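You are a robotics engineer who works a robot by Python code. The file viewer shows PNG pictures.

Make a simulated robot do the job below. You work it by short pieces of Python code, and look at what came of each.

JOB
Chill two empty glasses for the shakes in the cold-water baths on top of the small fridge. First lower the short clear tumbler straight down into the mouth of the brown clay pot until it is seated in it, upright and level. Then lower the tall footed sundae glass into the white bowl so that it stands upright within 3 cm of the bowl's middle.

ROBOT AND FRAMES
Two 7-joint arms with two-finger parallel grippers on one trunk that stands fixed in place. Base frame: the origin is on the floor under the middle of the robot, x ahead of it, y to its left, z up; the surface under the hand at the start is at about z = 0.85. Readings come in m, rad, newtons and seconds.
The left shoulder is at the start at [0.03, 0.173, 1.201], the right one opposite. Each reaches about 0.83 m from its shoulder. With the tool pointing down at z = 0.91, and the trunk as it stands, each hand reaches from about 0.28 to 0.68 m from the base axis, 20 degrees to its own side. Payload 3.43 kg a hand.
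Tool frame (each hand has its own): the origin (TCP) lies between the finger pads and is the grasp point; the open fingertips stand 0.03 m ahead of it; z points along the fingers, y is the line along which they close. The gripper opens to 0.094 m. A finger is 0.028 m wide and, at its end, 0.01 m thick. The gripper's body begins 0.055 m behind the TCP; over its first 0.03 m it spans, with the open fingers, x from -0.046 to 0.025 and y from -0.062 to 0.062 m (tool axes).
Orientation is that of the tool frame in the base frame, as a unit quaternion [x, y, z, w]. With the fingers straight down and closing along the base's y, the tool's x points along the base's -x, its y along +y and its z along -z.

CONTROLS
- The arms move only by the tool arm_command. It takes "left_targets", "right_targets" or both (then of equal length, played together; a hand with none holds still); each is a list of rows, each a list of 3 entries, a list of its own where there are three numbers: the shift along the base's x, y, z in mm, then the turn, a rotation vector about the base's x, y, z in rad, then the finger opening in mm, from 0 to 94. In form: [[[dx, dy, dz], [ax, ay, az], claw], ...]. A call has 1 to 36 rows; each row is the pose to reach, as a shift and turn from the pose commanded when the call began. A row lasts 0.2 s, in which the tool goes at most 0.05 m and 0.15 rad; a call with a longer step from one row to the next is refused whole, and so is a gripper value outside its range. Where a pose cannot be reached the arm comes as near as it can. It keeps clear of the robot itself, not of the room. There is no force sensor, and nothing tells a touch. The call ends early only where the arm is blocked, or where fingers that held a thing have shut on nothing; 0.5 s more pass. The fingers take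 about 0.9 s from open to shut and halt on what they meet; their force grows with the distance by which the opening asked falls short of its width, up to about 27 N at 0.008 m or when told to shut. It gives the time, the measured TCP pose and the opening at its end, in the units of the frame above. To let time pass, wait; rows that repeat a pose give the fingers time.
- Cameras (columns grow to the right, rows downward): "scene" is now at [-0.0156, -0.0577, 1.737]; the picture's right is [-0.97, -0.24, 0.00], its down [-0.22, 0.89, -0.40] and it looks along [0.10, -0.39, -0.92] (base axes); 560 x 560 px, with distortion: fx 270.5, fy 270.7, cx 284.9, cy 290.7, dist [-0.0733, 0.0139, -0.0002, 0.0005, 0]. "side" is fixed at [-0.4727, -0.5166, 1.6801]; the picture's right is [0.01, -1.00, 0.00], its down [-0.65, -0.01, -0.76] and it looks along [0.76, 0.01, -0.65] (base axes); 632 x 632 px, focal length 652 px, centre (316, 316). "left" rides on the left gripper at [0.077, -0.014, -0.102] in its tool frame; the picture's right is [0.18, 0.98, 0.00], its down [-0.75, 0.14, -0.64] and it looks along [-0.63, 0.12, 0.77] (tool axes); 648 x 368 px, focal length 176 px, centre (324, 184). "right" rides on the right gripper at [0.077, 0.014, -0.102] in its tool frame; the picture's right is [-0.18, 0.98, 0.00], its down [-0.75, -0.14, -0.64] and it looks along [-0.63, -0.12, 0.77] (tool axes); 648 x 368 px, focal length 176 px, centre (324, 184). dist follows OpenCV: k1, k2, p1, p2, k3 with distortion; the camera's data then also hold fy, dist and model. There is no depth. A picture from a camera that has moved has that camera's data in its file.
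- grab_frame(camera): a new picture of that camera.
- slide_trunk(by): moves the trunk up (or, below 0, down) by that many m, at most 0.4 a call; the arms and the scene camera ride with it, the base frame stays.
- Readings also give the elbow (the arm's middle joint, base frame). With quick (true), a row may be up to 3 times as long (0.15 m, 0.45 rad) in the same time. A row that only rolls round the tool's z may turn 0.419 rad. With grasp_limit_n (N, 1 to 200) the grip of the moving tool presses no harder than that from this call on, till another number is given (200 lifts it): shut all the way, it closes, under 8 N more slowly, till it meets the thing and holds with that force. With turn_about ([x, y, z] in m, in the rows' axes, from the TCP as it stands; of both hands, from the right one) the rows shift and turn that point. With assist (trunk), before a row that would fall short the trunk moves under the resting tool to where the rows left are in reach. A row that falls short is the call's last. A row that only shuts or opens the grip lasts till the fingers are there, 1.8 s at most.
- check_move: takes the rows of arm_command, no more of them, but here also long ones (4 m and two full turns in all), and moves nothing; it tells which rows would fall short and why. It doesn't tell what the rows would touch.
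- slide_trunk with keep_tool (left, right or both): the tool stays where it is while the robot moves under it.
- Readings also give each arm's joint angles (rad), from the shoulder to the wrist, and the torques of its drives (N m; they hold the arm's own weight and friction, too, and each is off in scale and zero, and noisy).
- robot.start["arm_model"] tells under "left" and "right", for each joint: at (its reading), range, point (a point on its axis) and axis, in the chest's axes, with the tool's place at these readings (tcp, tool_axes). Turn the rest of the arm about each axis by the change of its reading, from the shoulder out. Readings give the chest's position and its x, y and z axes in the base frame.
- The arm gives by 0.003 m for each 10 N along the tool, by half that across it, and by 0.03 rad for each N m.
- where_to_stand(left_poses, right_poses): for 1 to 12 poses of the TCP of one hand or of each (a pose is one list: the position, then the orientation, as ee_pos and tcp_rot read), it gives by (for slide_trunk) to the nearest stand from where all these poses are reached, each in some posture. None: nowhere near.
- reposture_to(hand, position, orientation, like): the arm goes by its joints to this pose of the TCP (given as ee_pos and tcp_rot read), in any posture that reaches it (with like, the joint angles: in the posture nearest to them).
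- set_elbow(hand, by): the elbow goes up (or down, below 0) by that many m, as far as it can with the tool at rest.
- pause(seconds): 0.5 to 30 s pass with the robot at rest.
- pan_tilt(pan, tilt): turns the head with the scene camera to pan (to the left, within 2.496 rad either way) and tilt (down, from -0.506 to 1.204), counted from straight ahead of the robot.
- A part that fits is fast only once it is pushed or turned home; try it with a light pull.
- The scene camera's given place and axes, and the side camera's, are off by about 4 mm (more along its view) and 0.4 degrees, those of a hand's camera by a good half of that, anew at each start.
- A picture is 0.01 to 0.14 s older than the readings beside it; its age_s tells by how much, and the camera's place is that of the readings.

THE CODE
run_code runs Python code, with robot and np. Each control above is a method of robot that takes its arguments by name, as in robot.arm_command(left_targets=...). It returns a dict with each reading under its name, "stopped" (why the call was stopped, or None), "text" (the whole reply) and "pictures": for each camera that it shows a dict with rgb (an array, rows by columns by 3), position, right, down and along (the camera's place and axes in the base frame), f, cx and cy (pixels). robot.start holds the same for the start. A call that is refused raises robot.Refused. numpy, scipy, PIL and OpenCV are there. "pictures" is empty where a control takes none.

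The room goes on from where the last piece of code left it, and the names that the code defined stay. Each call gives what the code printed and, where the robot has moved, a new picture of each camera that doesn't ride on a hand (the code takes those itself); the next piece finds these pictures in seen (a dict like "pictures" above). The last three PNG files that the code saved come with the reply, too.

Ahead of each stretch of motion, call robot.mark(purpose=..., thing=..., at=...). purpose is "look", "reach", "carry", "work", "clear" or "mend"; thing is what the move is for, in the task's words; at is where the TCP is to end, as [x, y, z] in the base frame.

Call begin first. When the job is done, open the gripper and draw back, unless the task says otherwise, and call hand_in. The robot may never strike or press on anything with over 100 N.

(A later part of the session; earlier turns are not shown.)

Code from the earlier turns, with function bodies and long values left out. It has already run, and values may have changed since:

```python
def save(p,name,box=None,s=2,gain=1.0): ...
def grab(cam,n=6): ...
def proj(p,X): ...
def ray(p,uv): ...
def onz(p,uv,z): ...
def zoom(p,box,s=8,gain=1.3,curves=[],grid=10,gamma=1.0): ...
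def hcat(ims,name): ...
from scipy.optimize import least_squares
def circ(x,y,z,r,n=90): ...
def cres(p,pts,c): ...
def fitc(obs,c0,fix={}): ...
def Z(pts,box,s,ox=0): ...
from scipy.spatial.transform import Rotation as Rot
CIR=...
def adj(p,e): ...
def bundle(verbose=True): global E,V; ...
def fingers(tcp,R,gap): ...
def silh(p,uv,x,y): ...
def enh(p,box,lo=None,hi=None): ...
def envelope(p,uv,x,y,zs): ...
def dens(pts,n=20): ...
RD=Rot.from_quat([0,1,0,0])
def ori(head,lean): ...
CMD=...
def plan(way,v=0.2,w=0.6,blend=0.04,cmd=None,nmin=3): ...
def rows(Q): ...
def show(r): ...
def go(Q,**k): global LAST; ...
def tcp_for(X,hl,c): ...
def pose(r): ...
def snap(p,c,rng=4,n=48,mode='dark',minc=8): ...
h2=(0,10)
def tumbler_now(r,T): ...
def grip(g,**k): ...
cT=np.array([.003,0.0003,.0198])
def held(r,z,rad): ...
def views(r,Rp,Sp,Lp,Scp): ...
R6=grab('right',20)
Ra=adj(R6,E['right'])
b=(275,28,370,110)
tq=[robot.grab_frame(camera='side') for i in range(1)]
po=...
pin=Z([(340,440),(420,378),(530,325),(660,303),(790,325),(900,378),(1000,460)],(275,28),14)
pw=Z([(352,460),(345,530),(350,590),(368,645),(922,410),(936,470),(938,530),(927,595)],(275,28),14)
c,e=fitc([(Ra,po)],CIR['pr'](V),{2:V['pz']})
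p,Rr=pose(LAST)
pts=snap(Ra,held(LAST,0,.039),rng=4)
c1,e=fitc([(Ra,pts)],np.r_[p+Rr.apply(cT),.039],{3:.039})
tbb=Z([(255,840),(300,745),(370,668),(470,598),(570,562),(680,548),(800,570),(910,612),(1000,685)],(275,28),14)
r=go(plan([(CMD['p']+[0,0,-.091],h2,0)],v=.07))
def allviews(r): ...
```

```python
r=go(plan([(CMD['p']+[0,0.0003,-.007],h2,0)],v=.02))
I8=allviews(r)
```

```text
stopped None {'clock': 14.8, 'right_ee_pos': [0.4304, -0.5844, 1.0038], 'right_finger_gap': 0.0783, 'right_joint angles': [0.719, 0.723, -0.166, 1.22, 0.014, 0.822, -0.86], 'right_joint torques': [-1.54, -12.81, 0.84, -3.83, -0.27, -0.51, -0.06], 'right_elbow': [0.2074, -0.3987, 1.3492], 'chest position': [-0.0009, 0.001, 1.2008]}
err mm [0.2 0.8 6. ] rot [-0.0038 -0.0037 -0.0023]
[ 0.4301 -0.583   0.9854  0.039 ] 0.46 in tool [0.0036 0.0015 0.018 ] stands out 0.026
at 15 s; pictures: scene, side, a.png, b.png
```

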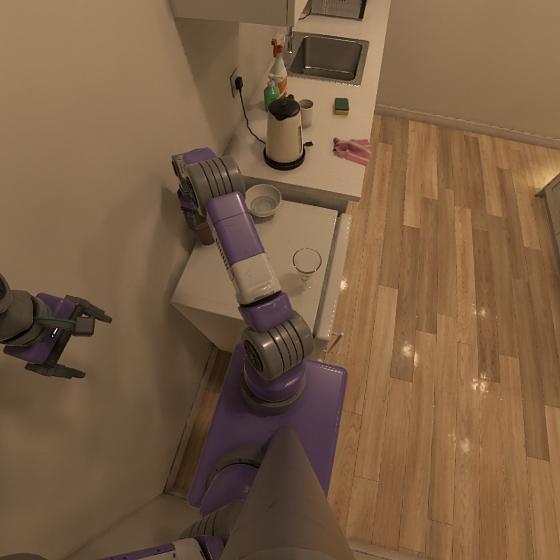

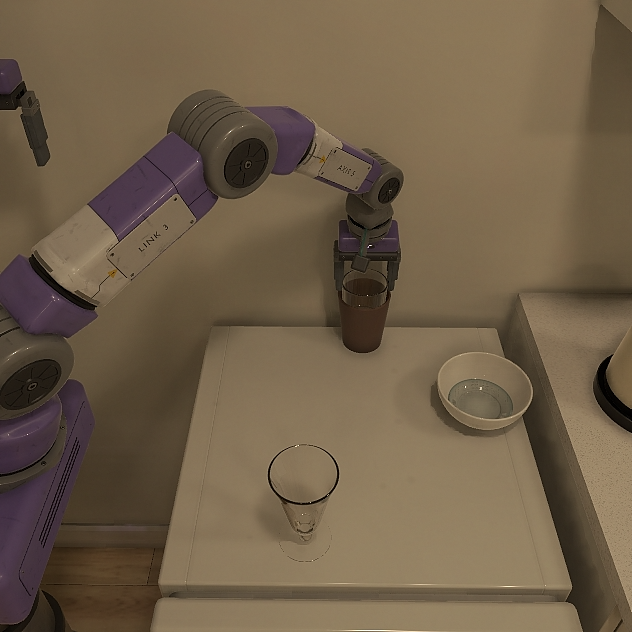

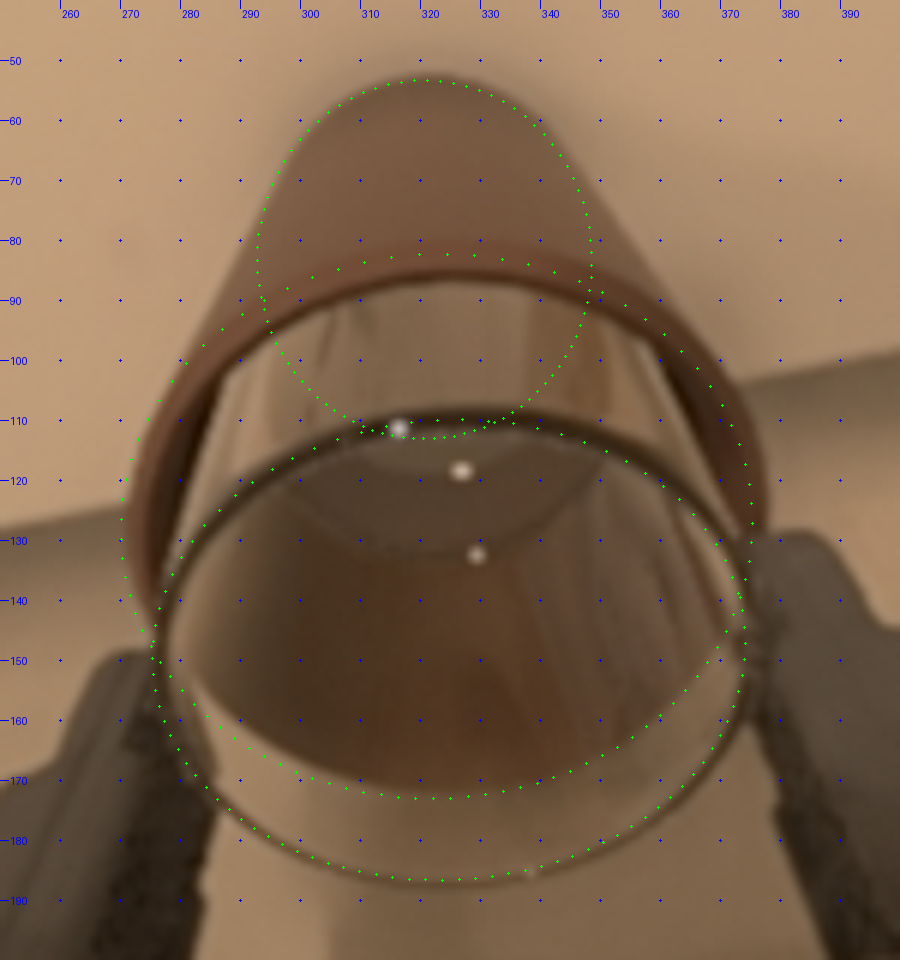

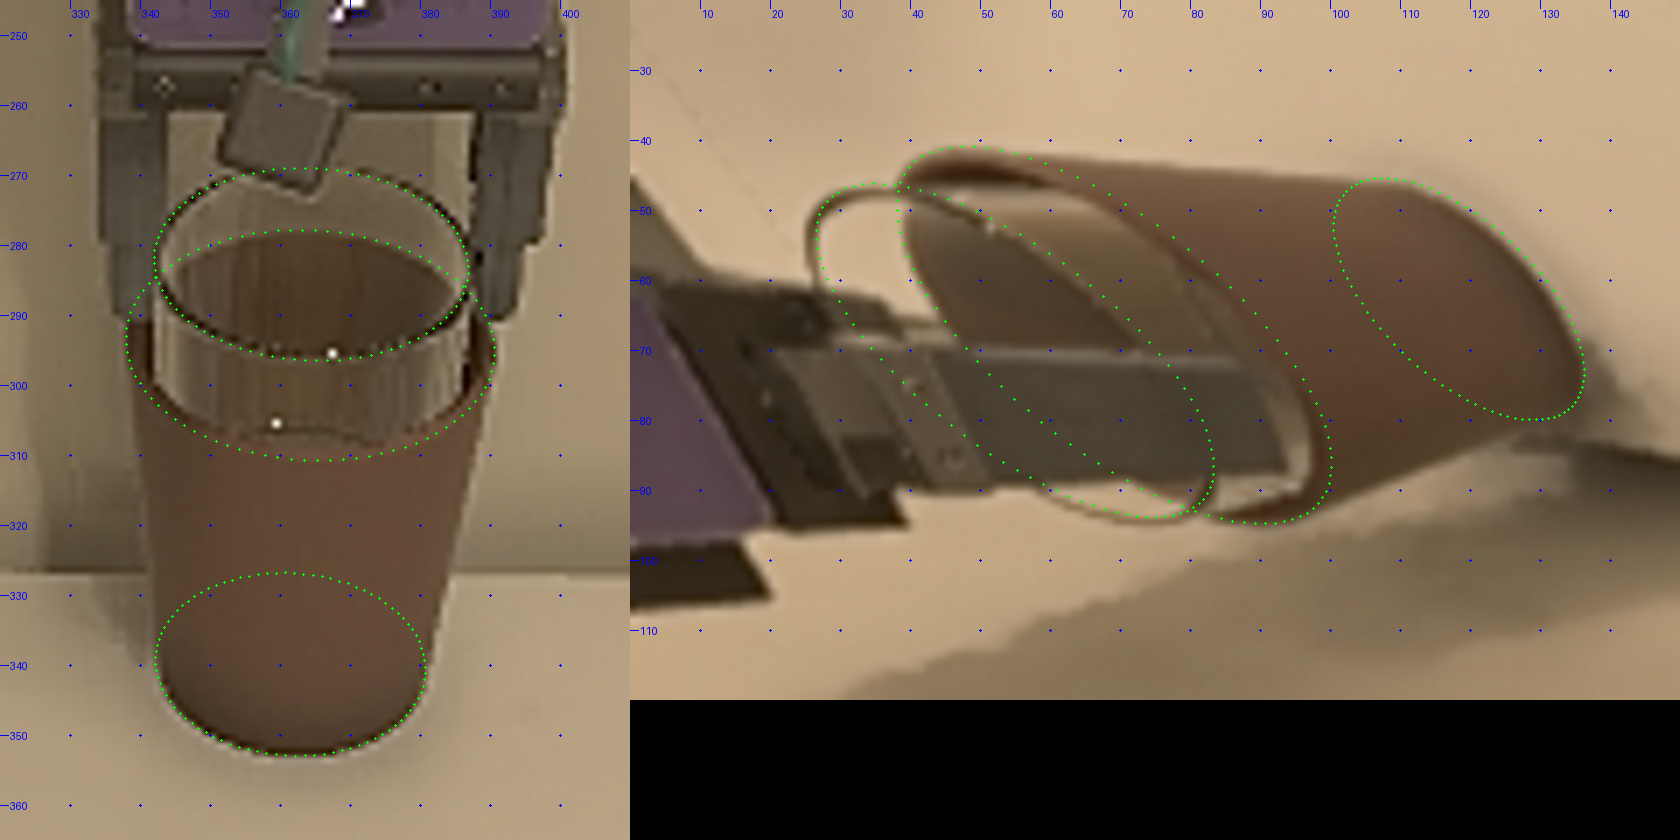

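```python
p0=CMD['p']+[0,0,.0055]; p1=p0+[-.015,0,.06]
robot.mark(purpose='clear',thing='short clear tumbler',at=p1.tolist())
Q=[np.r_[p0,h2,0],np.r_[p0,h2,94]]+plan([(p1,h2,94)],v=.14,cmd=dict(p=p0,hl=np.array(h2),g=94))
r=go(Q)
R9,S9,L9=[adj(grab(c),E[c]) for c in('right','side','left')]
c=np.array([V['px'],V['py'],.985,.039])
def tcirc(v,n=48): return v[:3]+Rot.from_rotvec([v[3],v[4],0]).apply(circ(0,0,0,v[5],n))
def gres(p,pts,X):
    uv=proj(p,X); a=uv; b=np.roll(uv,-1,0); mid=(a+b)/2
    i=np.argmin(((pts[:,None]-mid[None])**2).sum(2),1)
    t=(b-a)[i]; t/=np.linalg.norm(t,axis=1,keepdims=True); d=pts-a[i]
    return d[:,0]*t[:,1]-d[:,1]*t[:,0]
def fit_tilt(ps,c,rng=3,minc=5):
    v=np.r_[c[:3],0,0,c[3]]
    for it in range(2):
        ob=[(p,snap(p,tcirc(v),rng=rng,minc=minc)) for p in ps]; ob=[o for o in ob if len(o[1])]
        s=least_squares(lambda v:np.concatenate([gres(p,q,tcirc(v,360)) for p,q in ob]),v,x_scale=.01,loss='soft_l1',f_scale=.3); v=s.x
    print('rim',v[:3].round(4),'r',v[5].round(4),'tilt deg',np.degrees(v[3:5]).round(1),'res',np.median(np.abs(s.fun)).round(2),[len(q) for p,q in ob]); return v
v=fit_tilt([R9,S9,L9],c)
cv=[tcirc(v),circ(*CIR['pr'](V))]
hcat([zoom(R9,(260,30,390,170),s=6,gain=1.2,gamma=.8,curves=cv),zoom(S9,(320,235,410,365),s=7,gain=1.2,gamma=.8,curves=cv)],'a.png')
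```

```text
stopped None {'clock': 17.1, 'right_ee_pos': [0.4142, -0.586, 1.0631], 'right_finger_gap': 0.0934, 'right_joint angles': [0.698, 0.593, -0.18, 1.26, -0.007, 0.915, -0.853], 'right_joint torques': [-2.87, -18.07, 1.58, -5.51, 0.01, -0.2, -0.05], 'right_elbow': [0.1853, -0.393, 1.3844], 'chest position': [0.0006, -0.0004, 1.2001]}
err mm [-1.  -0.8 -0.2] rot [-0.004   0.0003 -0.0003]
rim [ 0.4294 -0.584   0.9852] r 0.0384 tilt deg [-1.1 -0.4] res 0.44 [40, 35, 19]
at 17 s; pictures: scene, side, a.png
```

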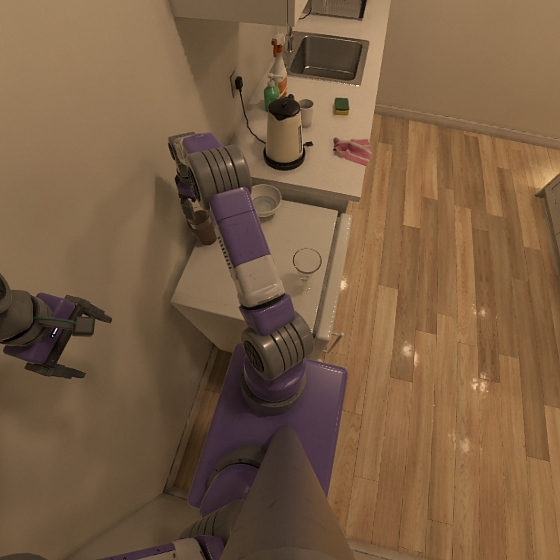

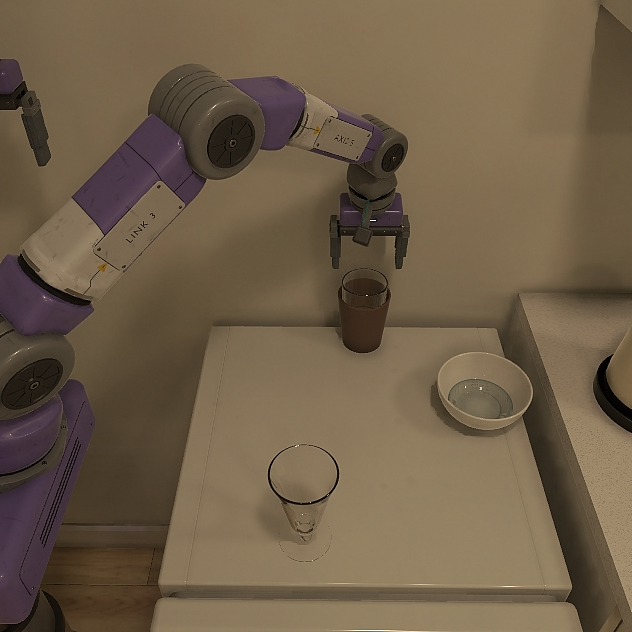

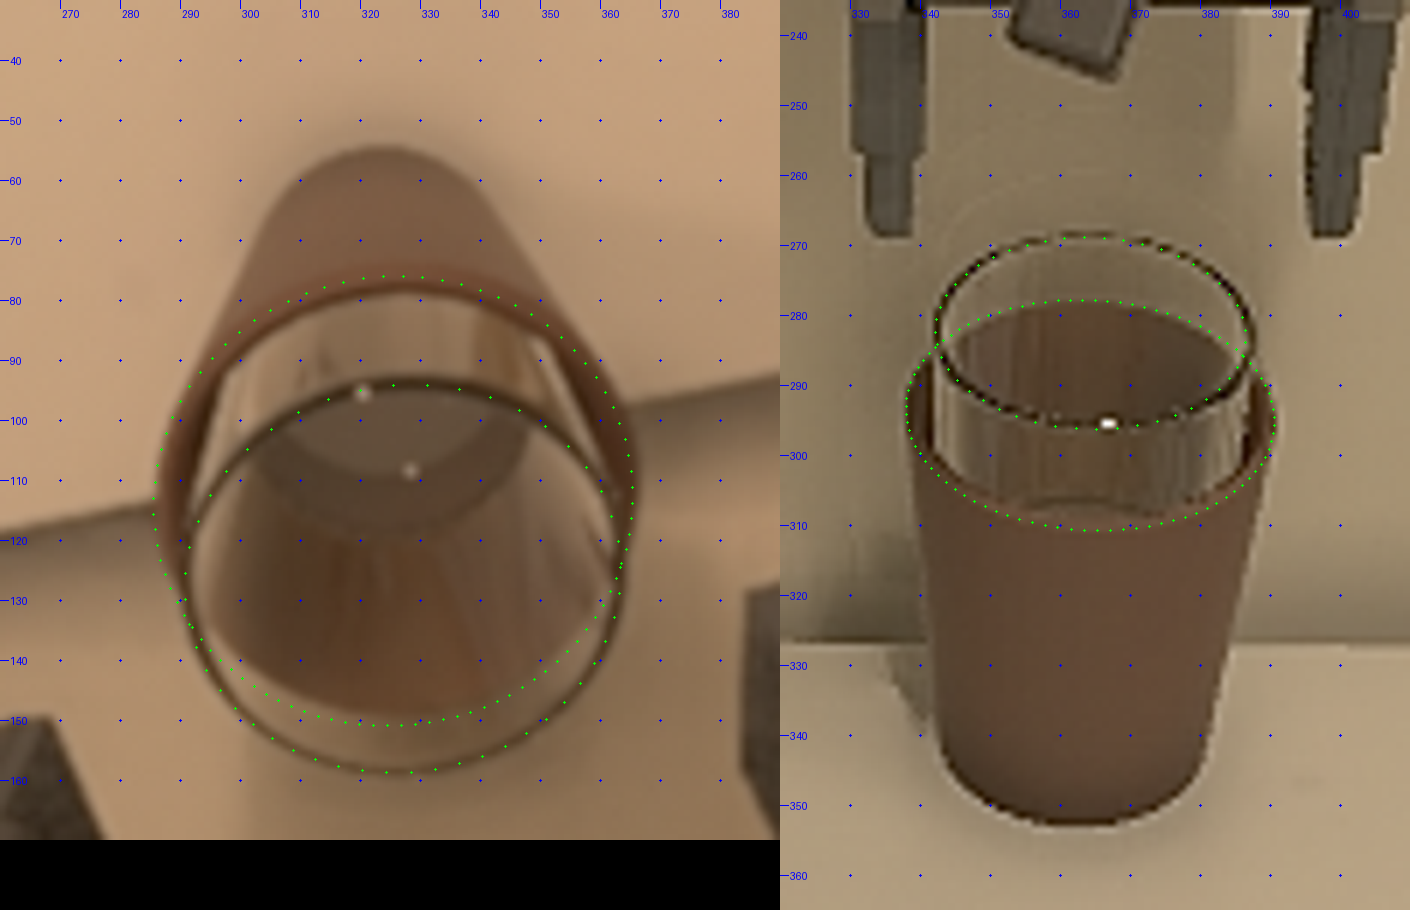

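```python
S10=adj(grab('side'),E['side']); Sc10=adj(grab('scene'),E['scene'])
c=np.array(CIR['sr'](V)); print(fitc([(S10,snap(S10,c))],c,{2:c[2]}),fitc([(Sc10,snap(Sc10,c,rng=3,minc=4))],c,{2:c[2]}))
h3=(-20,68); cS=np.array([-.014,0,.012])
Sg=np.array([V['sx'],V['sy'],V['z0']+.113])
gs=tcp_for(Sg,h3,cS); fw=np.array([np.cos(np.radians(-20)),np.sin(np.radians(-20)),0])
pre=gs-.065*fw+[0,0,.028]
def box(a,b,n=5): return np.stack(np.meshgrid(*[np.linspace(x,y,max(2,int((y-x)/.006))) for x,y in zip(a,b)]),-1).reshape(-1,3)
def handpts(g): return np.concatenate([box([-.014,g/2,-.055],[.014,g/2+.015,.03]),box([-.014,-g/2-.015,-.055],[.014,-g/2,.03]),box([-.046,-.062,-.11],[.025,.062,-.055]),box([.05,-.012,-.14],[.105,.04,-.085]),box([-.045,-.045,-.25],[.045,.045,-.11])])
from scipy.spatial import cKDTree
hs=np.arange(0,.153,.004); rs=np.interp(hs,[0,.004,.01,.02,.04,.12,.152],[.037,.037,.01,.01,.019,.035,.045])
GL=np.concatenate([circ(0,0,h,r_,48) for h,r_ in zip(hs,rs)])
def clear(Q,cloud,g=.094):
    t=cKDTree(cloud); H=handpts(g)
    return [int(1000*min(.2,t.query(q[:3]+ori(*q[3:5]).apply(H),distance_upper_bound=.2)[0].min())) for q in Q]
Q=plan([(np.array([.16,-.535,1.10]),(-12,42),94),(pre-.012*fw+[0,0,.095],(-20,64),94),(pre,h3,94)],v=.2,blend=.06)
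print(len(Q),clear(Q,GL+[V['sx'],V['sy'],V['z0']]))
Q2=plan([(gs,h3,94)],v=.1,cmd=dict(p=pre,hl=np.array(h3),g=94)); print(clear(Q2,GL+[V['sx'],V['sy'],V['z0']]))
Bg=np.array([V['bx'],V['by'],V['z0']+.113+.008]); h4=(-45,68)
Q3=[np.r_[gs+[0,0,.08],h3,94],np.r_[tcp_for(Bg+[0,0,.1],h4,cS),h4,94],np.r_[tcp_for(Bg,h4,cS),h4,94]]
print(robot.check_move(right_targets=rows(Q+Q2+Q3))['text'])
```

```text
(array([ 0.0211, -0.4908,  0.9982,  0.0438]), np.float64(0.29)) (array([ 0.0203, -0.4888,  0.9982,  0.0437]), np.float64(0.18))
17 [200, 200, 191, 157, 128, 107, 96, 88, 76, 70, 58, 54, 52, 45, 31, 24, 26]
[23, 18, 13, 13, 13, 10]
right hand would fall short: row 14, 15, 16, 17, 18, 19, 20, 21, 22, 23, 24, 25 (row 14: joint 1, 7 at its end (1 is at the shoulder); short by 0.019 m and 0.035 rad; another posture of the arm reaches the last pose; with assist the robot looks for a place from which the rows are in reach)
at 17 s; pictures: scene, side
```

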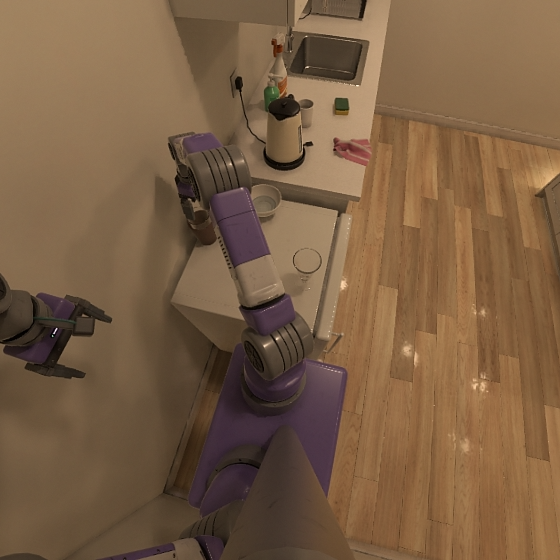

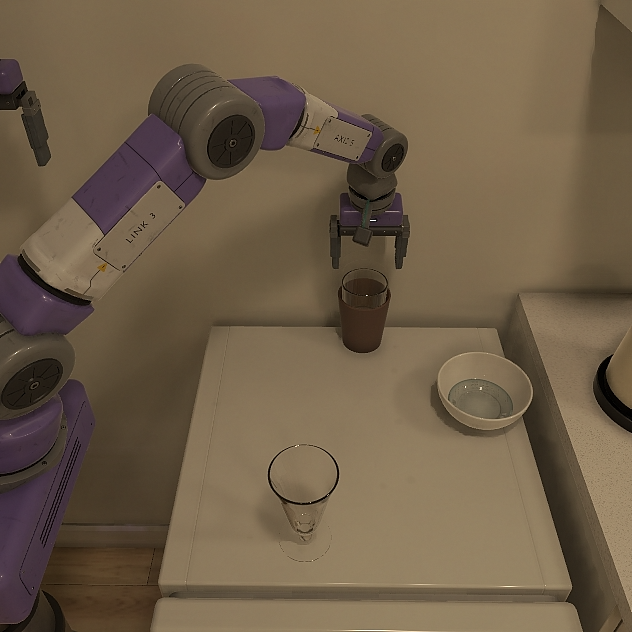

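```python
def mk(hd,ln,mid=None,back=.06,h4d=-45):
    h3=(hd,ln); gs=tcp_for(Sg,h3,cS); fw=np.array([np.cos(np.radians(hd)),np.sin(np.radians(hd)),0])
    pre=gs-back*fw+[0,0,.028]
    mid=mid or (hd*.6,10+(ln-10)*.6)
    Q=plan([(np.array([.16,-.535,1.10]),mid,94),(pre-.005*fw+[0,0,.095],(hd,ln),94),(pre,h3,94)],v=.2,blend=.06)
    Q2=plan([(gs,h3,94)],v=.1,cmd=dict(p=pre,hl=np.array(h3),g=94))
    h4=(h4d,ln)
    Q3=[np.r_[gs+[0,0,.08],h3,94],np.r_[tcp_for(Bg+[0,0,.1],h4,cS),h4,94],np.r_[tcp_for(Bg,h4,cS),h4,94]]
    return Q,Q2,Q3
for ln in(55,68,78):
    for hd in(0,-20,-30,-40):
        Q,Q2,Q3=mk(hd,ln)
        print(hd,ln,min(clear(Q,GL+[V['sx'],V['sy'],V['z0']])),robot.check_move(right_targets=rows(Q+Q2+Q3))['text'][:190])
```

```text
0 55 22 every row is in reach
-20 55 22 every row is in reach
-30 55 22 every row is in reach
-40 55 22 every row is in reach
0 68 20 right hand would fall short: row 20, 21, 22, 23 (row 20: joint 1, 7 at its end (1 is at the shoulder); short by 0.01 m and 0.017 rad; another posture of the arm reaches the last pose; with a
-20 68 19 right hand would fall short: row 14, 15, 16, 17, 18, 19, 20, 21, 22, 23, 24, 25 (row 14: joint 1, 7 at its end (1 is at the shoulder); short by 0.026 m and 0.035 rad; another posture of the 
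-30 68 20 right hand would fall short: row 13, 14, 15, 16, 17, 18, 19, 20, 21, 22, 23, 24, 25 (row 13: joint 1, 7 at its end (1 is at the shoulder); short by 0.028 m and 0.052 rad; another posture of 
-40 68 19 right hand would fall short: row 23 (row 23: joint 2, 7 at its end (1 is at the shoulder); short by 0.006 m and 0.0 rad; another posture of the arm reaches the last pose; with assist the rob
0 78 18 right hand would fall short: row 16, 17, 18, 19, 20, 21, 22, 23, 24 (row 16: joint 1, 7 at its end (1 is at the shoulder); short by 0.025 m and 0.017 rad; another posture of the arm reaches 
-20 78 18 right hand would fall short: row 13, 14, 15, 16, 17, 18, 19, 20, 21, 22, 23, 24, 25 (row 13: joint 1, 7 at its end (1 is at the shoulder); short by 0.036 m and 0.087 rad; another posture of 
-30 78 18 right hand would fall short: row 12, 13, 14, 15, 16, 17, 18, 19, 20, 21, 22, 23, 24, 25 (row 12: joint 1, 7 at its end (1 is at the shoulder); short by 0.036 m and 0.087 rad; another posture
-40 78 18 right hand would fall short: row 12, 13, 14, 15, 16, 17, 18, 19, 20, 21, 22, 23, 24, 25 (row 12: joint 4, 6, 7 at its end (1 is at the shoulder); short by 0.037 m and 0.087 rad; another post
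at 17 s; pictures: scene, side
```

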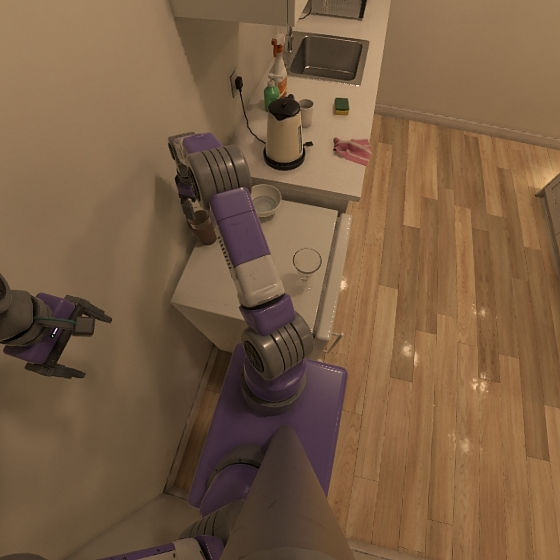

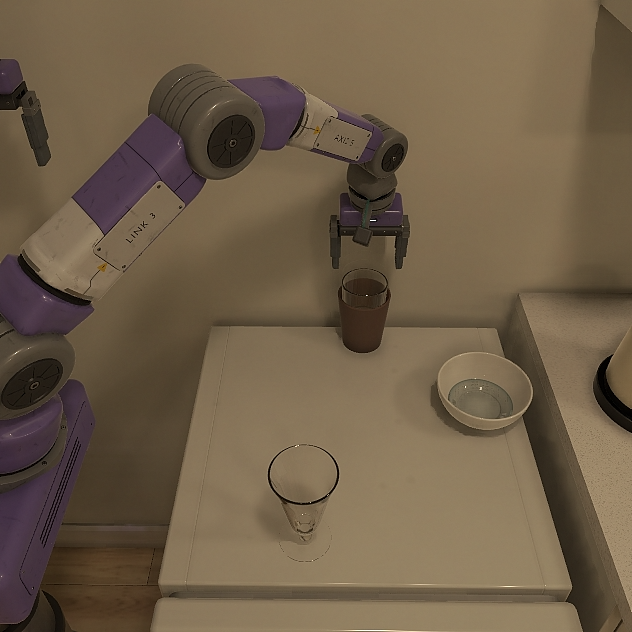

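```python
M=robot.start['arm_model']['right']; RG=np.array(M['range'])
def fk(q):
    R_=Rot.identity(); t=np.zeros(3); pts=[]
    for i in range(7):
        pt=np.array(M['point'][i]); pts.append(R_.apply(pt)+t)
        Ri=Rot.from_rotvec(np.array(M['axis'][i])*(q[i]-M['at'][i]))
        t=t+R_.apply(pt-Ri.apply(pt)); R_=R_*Ri
    ch=np.array([0,0,1.2008])
    return R_.apply(M['tcp'])+t+ch,R_*RD,np.array(pts)+ch
qn=np.array(LAST['right_joint angles']); print(fk(qn)[0],LAST['right_ee_pos'])
def ik(p,R_,q0,q3=None):
    def f(q):
        a,b,_=fk(q); return np.r_[a-p,.3*(b*R_.inv()).as_rotvec(),(.001*(q-q0) if q3 is None else [.1*(q[2]-q3)])]
    s=least_squares(f,q0); return s.x,np.abs(s.fun[:6]).max()
for hd,ln in[(-20,68),(-30,68),(-30,55)]:
    Q,Q2,Q3=mk(hd,ln); q=qn.copy(); print(hd,ln)
    for i,w in enumerate(Q+Q2+Q3):
        q,e=ik(w[:3],ori(*w[3:5]),q)
        if i%2==0: print(i,q.round(2),round(e,4),fk(q)[2][3].round(2))
```

```text
[ 0.41385579 -0.58621655  1.06327501] [0.4142, -0.586, 1.0631]
-20 68
0 [ 0.72  0.54 -0.17  1.34  0.02  0.86 -0.88] 0.0 [ 0.17 -0.39  1.4 ]
2 [ 0.9   0.33 -0.09  1.7   0.21  0.63 -1.12] 0.0 [ 0.11 -0.38  1.44]
4 [ 1.18  0.14 -0.01  2.    0.73  0.54 -1.71] 0.0 [ 0.06 -0.35  1.47]
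6 [ 1.37  0.05 -0.12  2.2   1.18  0.73 -2.29] 0.0 [ 0.04 -0.33  1.48]
8 [ 1.55  0.07 -0.27  2.31  1.3   1.03 -2.64] 0.0 [ 0.02 -0.34  1.48]
10 [ 1.76  0.22 -0.39  2.32  1.28  1.35 -2.88] 0.0 [-0.   -0.37  1.46]
12 [ 1.98  0.43 -0.43  2.23  1.21  1.62 -3.06] 0.0 [-0.05 -0.41  1.41]
14 [ 2.05  0.66 -0.39  2.14  1.25  1.67 -3.2 ] 0.0 [-0.09 -0.43  1.35]
16 [ 2.05  0.78 -0.36  2.09  1.31  1.64 -3.25] 0.0 [-0.1  -0.45  1.32]
18 [ 2.02  0.78 -0.34  2.1   1.34  1.62 -3.26] 0.0 [-0.09 -0.45  1.32]
20 [ 1.97  0.8  -0.29  2.12  1.42  1.57 -3.27] 0.0 [-0.08 -0.46  1.31]
22 [ 1.94  0.8  -0.27  2.13  1.46  1.55 -3.28] 0.0 [-0.07 -0.46  1.31]
24 [ 1.4   0.56  0.    1.69  2.27  0.74 -2.75] 0.0 [ 0.06 -0.45  1.37]
-30 68
0 [ 0.72  0.54 -0.17  1.34  0.02  0.86 -0.88] 0.0 [ 0.17 -0.39  1.4 ]
2 [ 0.89  0.32 -0.1   1.7   0.21  0.61 -1.08] 0.0 [ 0.11 -0.38  1.44]
4 [ 1.16  0.13 -0.02  2.02  0.74  0.49 -1.67] 0.0 [ 0.06 -0.35  1.47]
6 [ 1.34  0.02 -0.13  2.24  1.26  0.66 -2.29] 0.0 [ 0.03 -0.32  1.49]
8 [ 1.51  0.03 -0.29  2.39  1.43  0.96 -2.65] 0.0 [ 0.02 -0.32  1.49]
10 [ 1.73  0.17 -0.44  2.44  1.41  1.3  -2.91] 0.0 [ 0.   -0.36  1.47]
12 [ 1.96  0.41 -0.49  2.38  1.33  1.61 -3.11] 0.0 [-0.05 -0.4   1.42]
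14 [ 2.04  0.66 -0.44  2.29  1.38  1.68 -3.27] 0.0 [-0.09 -0.43  1.36]
16 [ 2.05  0.79 -0.39  2.24  1.44  1.67 -3.33] 0.0 [-0.1  -0.45  1.32]
18 [ 2.02  0.79 -0.37  2.25  1.48  1.65 -3.33] 0.0 [-0.09 -0.45  1.32]
20 [ 1.96  0.81 -0.32  2.25  1.57  1.6  -3.34] 0.0 [-0.08 -0.46  1.31]
22 [ 1.93  0.81 -0.29  2.25  1.62  1.58 -3.34] 0.0 [-0.07 -0.46  1.3 ]
24 [ 1.39  0.56 -0.01  1.69  2.27  0.75 -2.74] 0.0 [ 0.07 -0.45  1.37]
-30 55
0 [ 0.72  0.55 -0.17  1.34  0.01  0.87 -0.87] 0.0 [ 0.17 -0.39  1.4 ]
2 [ 0.85  0.33 -0.13  1.68  0.15  0.65 -1.02] 0.0 [ 0.12 -0.37  1.44]
4 [ 1.07  0.14 -0.08  1.99  0.53  0.51 -1.44] 0.0 [ 0.07 -0.35  1.47]
6 [ 1.23 -0.   -0.18  2.2   1.02  0.57 -2.02] 0.0 [ 0.04 -0.32  1.49]
8 [ 1.37 -0.05 -0.35  2.36  1.26  0.78 -2.43] 0.0 [ 0.02 -0.3   1.5 ]
10 [ 1.55  0.03 -0.53  2.44  1.31  1.06 -2.73] 0.0 [ 0.01 -0.32  1.49]
12 [ 1.78  0.24 -0.64  2.41  1.29  1.38 -2.97] 0.0 [-0.01 -0.37  1.45]
14 [ 1.89  0.51 -0.58  2.36  1.39  1.49 -3.17] 0.0 [-0.05 -0.42  1.39]
16 [ 1.9   0.64 -0.53  2.33  1.47  1.49 -3.25] 0.0 [-0.06 -0.44  1.36]
18 [ 1.87  0.65 -0.5   2.33  1.52  1.46 -3.25] 0.0 [-0.05 -0.45  1.35]
20 [ 1.81  0.66 -0.45  2.34  1.62  1.42 -3.25] 0.0 [-0.04 -0.45  1.35]
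22 [ 1.78  0.67 -0.43  2.34  1.67  1.4  -3.25] 0.0 [-0.03 -0.46  1.35]
24 [ 1.24  0.5  -0.17  1.63  1.94  0.52 -2.34] 0.0 [ 0.08 -0.43  1.39]
at 17 s; pictures: none, as the robot has not moved
```

```python
def margin(q): return np.minimum(q-RG[:,0],RG[:,1]-q).min()
for ln in(45,50,55):
    for hd in(15,0,-20,-40):
        Q,Q2,Q3=mk(hd,ln); out=[]
        for w in(Q[-1],Q2[-1]):
            best=None;q=np.array([1.8,.65,-.45,2.3,1.5,1.4,-3.1])
            for q3 in np.arange(-.3,-1.3,-.1):
                q,e=ik(w[:3],ori(*w[3:5]),q,q3)
                if e<1e-3 and(best is None or margin(q)>margin(best)): best=q.copy()
            out.append((round(float(margin(best)),2),best.round(2).tolist()))
        print(hd,ln,out)
```

```text
15 45 [(-0.01, [1.88, 0.59, -0.3, 1.79, 0.84, 1.34, -3.01]), (-0.06, [1.75, 0.59, -0.3, 1.95, 0.95, 1.2, -3.06])]
0 45 [(-0.03, [1.95, 0.54, -0.3, 1.98, 1.01, 1.26, -3.03]), (-0.08, [1.8, 0.56, -0.3, 2.09, 1.16, 1.15, -3.08])]
-20 45 [(-0.1, [2.03, 0.48, -0.3, 2.25, 1.27, 1.18, -3.1]), (-0.11, [1.14, 0.99, -1.2, 2.28, 1.74, 1.8, -3.11])]
-40 45 [(-0.14, [1.31, 0.91, -1.2, 2.51, 1.76, 1.83, -3.14]), (0.05, [1.07, 1.02, -1.2, 2.48, 2.02, 1.83, -2.95])]
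15 50 [(-0.03, [1.9, 0.65, -0.3, 1.74, 0.86, 1.44, -3.03]), (-0.08, [1.78, 0.65, -0.3, 1.9, 0.96, 1.3, -3.09])]
0 50 [(-0.05, [1.97, 0.6, -0.3, 1.94, 1.02, 1.36, -3.06]), (-0.11, [1.82, 0.62, -0.3, 2.05, 1.16, 1.24, -3.11])]
-20 50 [(-0.13, [2.05, 0.54, -0.3, 2.22, 1.28, 1.27, -3.14]), (-0.13, [1.17, 1.09, -1.2, 2.26, 1.78, 1.95, -3.14])]
-40 50 [(-0.17, [1.34, 1.04, -1.2, 2.49, 1.8, 2.02, -3.17]), (-0.01, [1.1, 1.14, -1.2, 2.46, 2.09, 2.02, -2.95])]
15 55 [(-0.04, [1.92, 0.71, -0.3, 1.69, 0.88, 1.53, -3.04]), (-0.1, [1.79, 0.7, -0.3, 1.85, 0.97, 1.39, -3.1])]
0 55 [(-0.08, [1.99, 0.66, -0.3, 1.9, 1.03, 1.45, -3.08]), (-0.13, [1.84, 0.67, -0.3, 2.01, 1.17, 1.34, -3.13])]
-20 55 [(-0.17, [2.07, 0.6, -0.3, 2.18, 1.28, 1.37, -3.17]), (-0.15, [1.2, 1.18, -1.2, 2.23, 1.83, 2.1, -3.15])]
-40 55 [(-0.21, [1.36, 1.17, -1.2, 2.47, 1.85, 2.21, -3.19]), (-0.04, [1.18, 1.12, -1.1, 2.44, 2.08, 2.05, -3.03])]
at 17 s; pictures: none, as the robot has not moved
```

```python
def ori3(h,l,ro): return Rot.from_euler('z',h,degrees=True)*Rot.from_euler('y',-l,degrees=True)*RD*Rot.from_euler('z',ro,degrees=True)
h3=(-28,66); cS=np.array([.014,0,.012]); R3_=ori3(*h3,180)
gs=Sg-R3_.apply(cS); fw=np.array([np.cos(np.radians(h3[0])),np.sin(np.radians(h3[0])),0])
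pre=gs-.062*fw+[0,0,.028]
dense=plan([(np.array([.14,-.55,1.09]),h2,94),(pre-.008*fw+[0,0,.10],h2,94),(pre,h2,94)],v=.01,blend=.08)
DP=np.array([CMD['p']]+[q[:3] for q in dense]); sL=np.r_[0,np.cumsum(np.linalg.norm(np.diff(DP,axis=0),axis=1))]
def prof(n,ramp=3):
    sp=np.minimum(1,np.minimum(np.arange(n)+1,n-np.arange(n))/ramp); return np.cumsum(sp)/sp.sum()
N=29; up_=prof(N); ur=np.r_[prof(N-1,2),1]
PP=[np.array([np.interp(u*sL[-1],sL,DP[:,k]) for k in range(3)]) for u in up_]
RR=[ori3(h3[0]*u,10+(h3[1]-10)*u,180*u) for u in ur]
print('max step',max((b*a.inv()).magnitude() for a,b in zip([CMD['R']]+RR,RR)))
def rows2(PP,RR,g=94): return [[((p-CMD['p'])*1000).tolist(),(R_*CMD['R'].inv()).as_rotvec().tolist(),g] for p,R_ in zip(PP,RR)]
H=handpts(.094); tg_=cKDTree(GL+[V['sx'],V['sy'],V['z0']]); tt=cKDTree(circ(V['px'],V['py'],.987,.04))
h4=(-50,66); R4_=ori3(*h4,180)
PX=[gs,gs+[0,0,.08],Bg+[0,0,.1]-R4_.apply(cS),Bg-R4_.apply(cS),Bg-R4_.apply(cS+[0,0,.1])]; RX=[R3_,R3_,R4_,R4_,R4_]
q=qn.copy()
for i,(p,R_) in enumerate(zip(PP+PX,RR+RX)):
    X=p+R_.apply(H); q,e=ik(p,R_,q)
    print(i,p.round(3),'glass',int(1000*tg_.query(X)[0].min()),'tumbler',int(1000*tt.query(X)[0].min()),'xmax',X[:,0].max().round(3),q.round(2))
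print(robot.check_move(right_targets=rows2(PP+PX,RR+RX))['text'])
```

```text
max step 0.13890305914752607
0 [ 0.408 -0.584  1.064] glass 263 tumbler 47 xmax 0.447 [ 0.71  0.57 -0.18  1.3   0.02  0.89 -0.82]
1 [ 0.394 -0.583  1.065] glass 251 tumbler 51 xmax 0.438 [ 0.72  0.52 -0.2   1.4   0.07  0.82 -0.74]
2 [ 0.373 -0.58   1.067] glass 229 tumbler 58 xmax 0.42 [ 0.74  0.45 -0.21  1.51  0.13  0.75 -0.69]
3 [ 0.352 -0.577  1.069] glass 210 tumbler 65 xmax 0.402 [ 0.77  0.39 -0.21  1.61  0.19  0.69 -0.65]
4 [ 0.331 -0.574  1.072] glass 193 tumbler 73 xmax 0.385 [ 0.81  0.33 -0.22  1.7   0.27  0.64 -0.63]
5 [ 0.31  -0.572  1.074] glass 180 tumbler 83 xmax 0.369 [ 0.86  0.28 -0.22  1.78  0.36  0.6  -0.62]
6 [ 0.289 -0.569  1.076] glass 169 tumbler 96 xmax 0.353 [ 0.91  0.23 -0.22  1.85  0.46  0.57 -0.63]
7 [ 0.267 -0.566  1.078] glass 162 tumbler 109 xmax 0.335 [ 0.96  0.19 -0.22  1.92  0.57  0.56 -0.65]
8 [ 0.246 -0.564  1.08 ] glass 150 tumbler 123 xmax 0.316 [ 1.01  0.15 -0.23  1.98  0.69  0.56 -0.68]
9 [ 0.225 -0.561  1.082] glass 132 tumbler 140 xmax 0.295 [ 1.06  0.12 -0.24  2.04  0.81  0.58 -0.71]
10 [ 0.204 -0.558  1.084] glass 111 tumbler 158 xmax 0.274 [ 1.11  0.09 -0.27  2.08  0.91  0.61 -0.73]
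11 [ 0.183 -0.554  1.085] glass 92 tumbler 178 xmax 0.252 [ 1.15  0.07 -0.3   2.13  1.    0.65 -0.74]
12 [ 0.162 -0.549  1.086] glass 75 tumbler 197 xmax 0.232 [ 1.2   0.05 -0.34  2.17  1.08  0.7  -0.75]
13 [ 0.142 -0.543  1.087] glass 59 tumbler 217 xmax 0.211 [ 1.24  0.04 -0.37  2.21  1.14  0.76 -0.74]
14 [ 0.122 -0.537  1.087] glass 45 tumbler 237 xmax 0.189 [ 1.29  0.04 -0.42  2.24  1.19  0.83 -0.72]
15 [ 0.102 -0.529  1.087] glass 29 tumbler 258 xmax 0.166 [ 1.33  0.04 -0.46  2.28  1.22  0.9  -0.69]
16 [ 0.082 -0.52   1.087] glass 23 tumbler 279 xmax 0.143 [ 1.38  0.06 -0.5   2.3   1.25  0.97 -0.66]
17 [ 0.063 -0.511  1.086] glass 27 tumbler 300 xmax 0.119 [ 1.43  0.08 -0.54  2.33  1.27  1.06 -0.63]
18 [ 0.044 -0.501  1.085] glass 29 tumbler 323 xmax 0.095 [ 1.49  0.11 -0.58  2.34  1.27  1.15 -0.59]
19 [ 0.025 -0.491  1.084] glass 26 tumbler 346 xmax 0.07 [ 1.55  0.15 -0.62  2.35  1.27  1.24 -0.54]
20 [ 0.006 -0.481  1.083] glass 24 tumbler 369 xmax 0.045 [ 1.61  0.2  -0.65  2.35  1.26  1.33 -0.5 ]
21 [-0.013 -0.472  1.082] glass 31 tumbler 393 xmax 0.02 [ 1.68  0.26 -0.68  2.34  1.25  1.43 -0.45]
22 [-0.031 -0.462  1.077] glass 38 tumbler 414 xmax 0.006 [ 1.75  0.34 -0.69  2.33  1.25  1.52 -0.4 ]
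23 [-0.046 -0.455  1.064] glass 41 tumbler 430 xmax -0.002 [ 1.82  0.44 -0.69  2.31  1.26  1.6  -0.37]
24 [-0.052 -0.452  1.044] glass 38 tumbler 431 xmax -0.003 [ 1.86  0.54 -0.66  2.29  1.3   1.65 -0.33]
25 [-0.051 -0.452  1.022] glass 28 tumbler 425 xmax 0.002 [ 1.89  0.64 -0.62  2.27  1.36  1.69 -0.27]
26 [-0.05  -0.453  1.001] glass 20 tumbler 418 xmax 0.007 [ 1.91  0.73 -0.57  2.25  1.41  1.72 -0.2 ]
27 [-0.049 -0.454  0.987] glass 23 tumbler 415 xmax 0.01 [ 1.92  0.78 -0.55  2.23  1.44  1.73 -0.17]
28 [-0.048 -0.454  0.98 ] glass 25 tumbler 414 xmax 0.01 [ 1.92  0.8  -0.54  2.22  1.45  1.73 -0.18]
29 [ 0.007 -0.483  0.952] glass 12 tumbler 354 xmax 0.065 [ 1.8   0.82 -0.44  2.24  1.63  1.64 -0.17]
30 [ 0.007 -0.483  1.032] glass 8 tumbler 355 xmax 0.065 [ 1.77  0.55 -0.53  2.36  1.51  1.62 -0.04]
31 [ 0.244 -0.76   1.06 ] glass 134 tumbler 164 xmax 0.312 [ 1.22  0.54 -0.19  1.73  2.41  0.72  0.4 ]
32 [ 0.244 -0.76   0.96 ] glass 61 tumbler 154 xmax 0.312 [ 1.24  0.8  -0.19  1.62  2.52  0.85  0.3 ]
33 [ 0.185 -0.69   1.   ] glass 43 tumbler 160 xmax 0.254 [ 1.29  0.58 -0.23  2.01  2.47  1.04  0.22]
right hand would fall short: row 25, 26, 27, 28, 29, 30, 31, 32 (row 25: joint 4, 7 at its end (1 is at the shoulder); short by 0.009 m and 2.339 rad; another posture of the arm reaches the last pose; with assist the robot looks for a place from which the rows are in reach)
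at 17 s; pictures: scene, side
```

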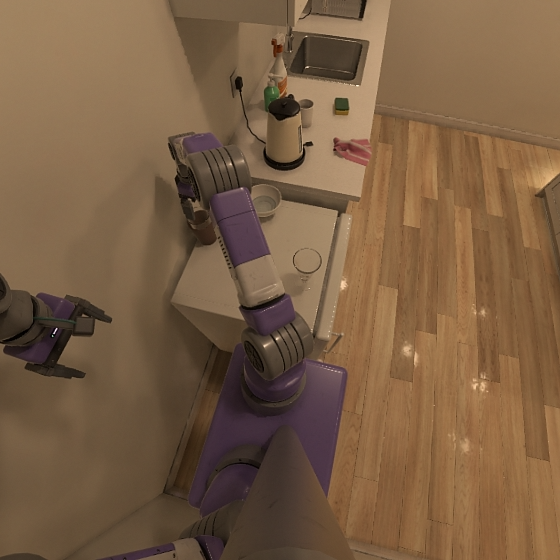

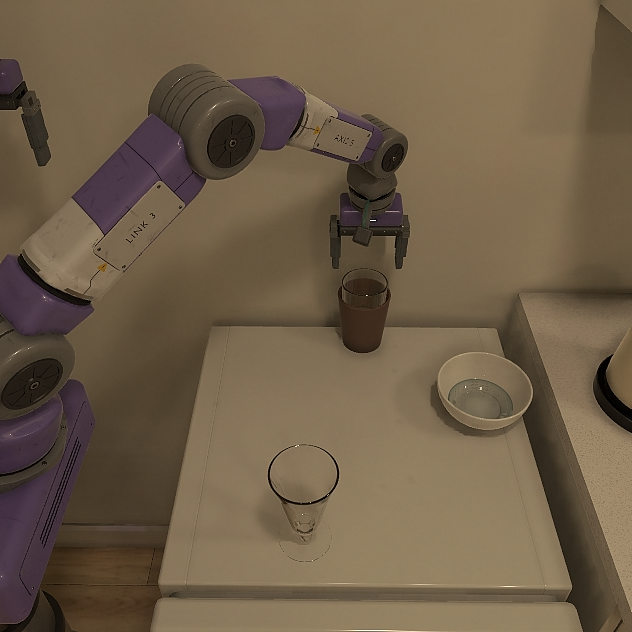

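```python
def rows2(PP,RR,g=94):
    out=[];prev=np.zeros(3)
    for p,R_ in zip(PP,RR):
        w=(R_*CMD['R'].inv()).as_rotvec(); a=np.linalg.norm(w)
        if a>1e-6:
            w2=w/a*(a-2*np.pi)
            if np.linalg.norm(w2-prev)<np.linalg.norm(w-prev): w=w2
        prev=w; out.append([((p-CMD['p'])*1000).tolist(),w.tolist(),g])
    return out
dense=plan([(np.array([.14,-.55,1.11]),h2,94),(pre-.012*fw+[0,0,.12],h2,94),(pre,h2,94)],v=.01,blend=.08)
DP=np.array([CMD['p']]+[q[:3] for q in dense]); sL=np.r_[0,np.cumsum(np.linalg.norm(np.diff(DP,axis=0),axis=1))]
PP=[np.array([np.interp(u*sL[-1],sL,DP[:,k]) for k in range(3)]) for u in up_]
print([int(1000*tg_.query(p+R_.apply(H))[0].min()) for p,R_ in zip(PP,RR)])
print(robot.check_move(right_targets=rows2(PP+PX,RR+RX))['text'])
W_=np.array([r_[1] for r_ in rows2(PP,RR)]); print(np.linalg.norm(np.diff(W_,axis=0),axis=1).round(3))
```

```text
[263, 251, 230, 211, 196, 183, 174, 168, 155, 134, 115, 96, 79, 65, 53, 44, 44, 48, 47, 42, 45, 52, 53, 48, 40, 29, 20, 23, 25]
every row is in reach
[0.139 0.139 0.139 0.138 0.138 0.138 0.138 0.138 0.138 0.137 0.137 0.137
 0.137 0.137 0.137 0.137 0.138 0.138 0.139 0.14  0.142 0.144 0.146 0.15
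 0.154 0.159 0.082 0.   ]
at 17 s; pictures: scene, side
```

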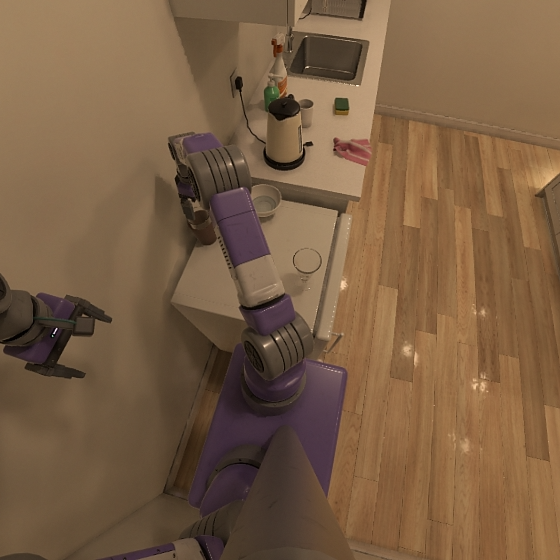

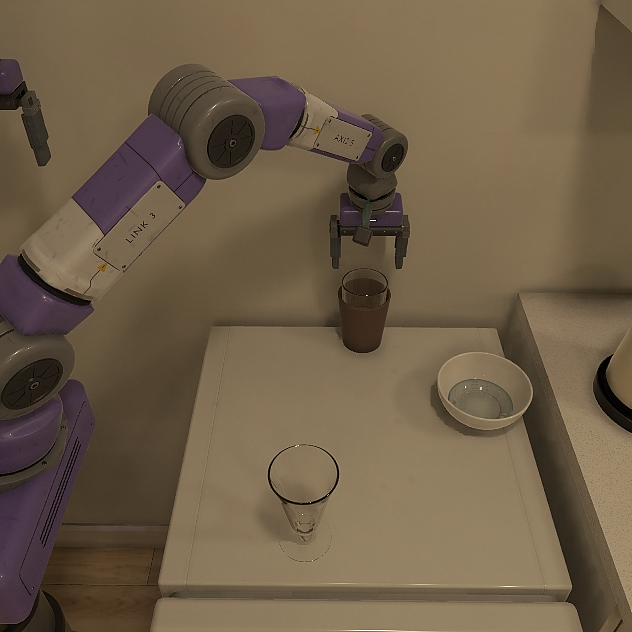

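```python
N=30; up_=prof(N)
PP=[np.array([np.interp(u*sL[-1],sL,DP[:,k]) for k in range(3)]) for u in up_]
us=np.linspace(0,1,200); of=lambda u:ori3(h3[0]*u,10+(h3[1]-10)*u,180*u)
W_=np.array([r_[1] for r_ in rows2([CMD['p']]*200,[of(u) for u in us])]); sw=np.r_[0,np.cumsum(np.linalg.norm(np.diff(W_,axis=0),axis=1))]
ur=np.interp(np.r_[prof(N-1,2),1]*sw[-1],sw,us); RR=[of(u) for u in ur]
print(min(int(1000*tg_.query(p+R_.apply(H))[0].min()) for p,R_ in zip(PP,RR)))
robot.mark(purpose='reach',thing='tall footed sundae glass',at=gs.tolist())
r=robot.arm_command(right_targets=rows2(PP,RR))
def ori(h,l): return ori3(h,l,180)
CMD.update(p=PP[-1].copy(),R=RR[-1],hl=np.array(h3,float),g=94); LAST=r; show(r)
R11=adj(grab('right'),E['right']); S11=adj(grab('side'),E['side'])
cv=[circ(*CIR[n](V)) for n in('sr','sf','br','pr')]
hcat([zoom(R11,(0,0,648,368),s=2,gain=1.2,curves=cv,grid=0)],'a.png')
```

```text
20
stopped None {'clock': 23.4, 'right_ee_pos': [-0.0468, -0.4555, 0.9788], 'right_finger_gap': 0.0934, 'right_joint angles': [1.864, 0.829, -0.6, 2.222, 1.471, 1.782, -0.187], 'right_joint torques': [3.44, -13.48, -2.82, -0.57, -0.29, 1.04, -0.01], 'right_elbow': [-0.0615, -0.4694, 1.3011], 'chest position': [0.0006, -0.0005, 1.2001]}
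err mm [ 1.3 -1.6 -0.8] rot [-0.0018 -0.0013  0.001 ]
at 23 s; pictures: scene, side, a.png
```

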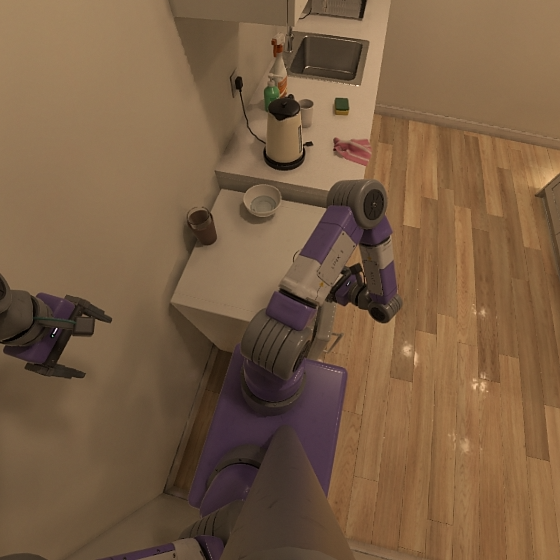

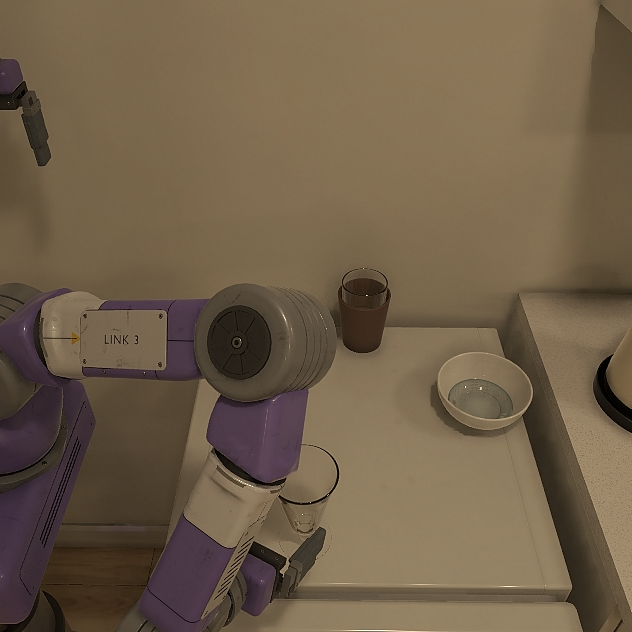

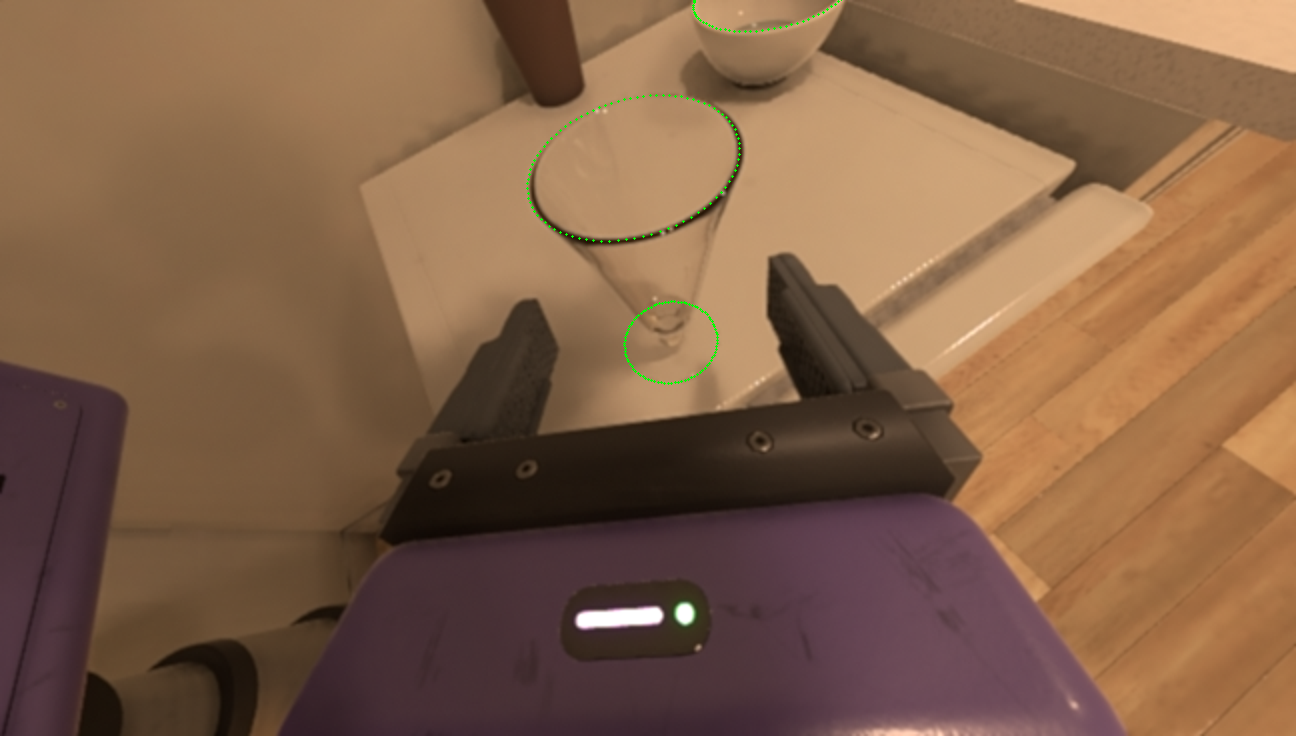

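```python
c=np.array(CIR['sr'](V)); c1,e=fitc([(R11,snap(R11,c))],c,{2:c[2]}); print(c1,e)
Sg=np.array([c1[0],c1[1],V['z0']+.113]); gs=tcp_for(Sg,h3,cS)
robot.mark(purpose='reach',thing='tall footed sundae glass',at=gs.tolist())
r=go(plan([(gs,h3,94)],v=.11))
R12=adj(grab('right'),E['right']); c2,e=fitc([(R12,snap(R12,c1,rng=5))],c1,{2:c[2]}); print(c2,e)
p,Rr=pose(r); print(Rr.inv().apply([c2[0],c2[1],Sg[2]]-p))
hcat([zoom(R12,(0,0,648,368),s=2,gain=1.2,curves=cv,grid=0)],'a.png')
```

```text
[ 0.0197 -0.4913  0.9982  0.0431] 0.48
stopped None {'clock': 24.9, 'right_ee_pos': [0.0046, -0.4833, 0.9511], 'right_finger_gap': 0.0934, 'right_joint angles': [1.749, 0.845, -0.504, 2.231, 1.648, 1.691, -0.162], 'right_joint torques': [2.16, -13.37, -2.03, 0.11, -0.25, 0.92, -0.04], 'right_elbow': [-0.0324, -0.4773, 1.2943], 'chest position': [0.0007, -0.0004, 1.2001]}
err mm [-0.4  0.2 -0.5] rot [0.0008 0.002  0.0026]
[ 0.0212 -0.4918  0.9982  0.043 ] 0.77
[ 0.01531751 -0.00023715  0.01357338]
at 25 s; pictures: scene, side, a.png
```

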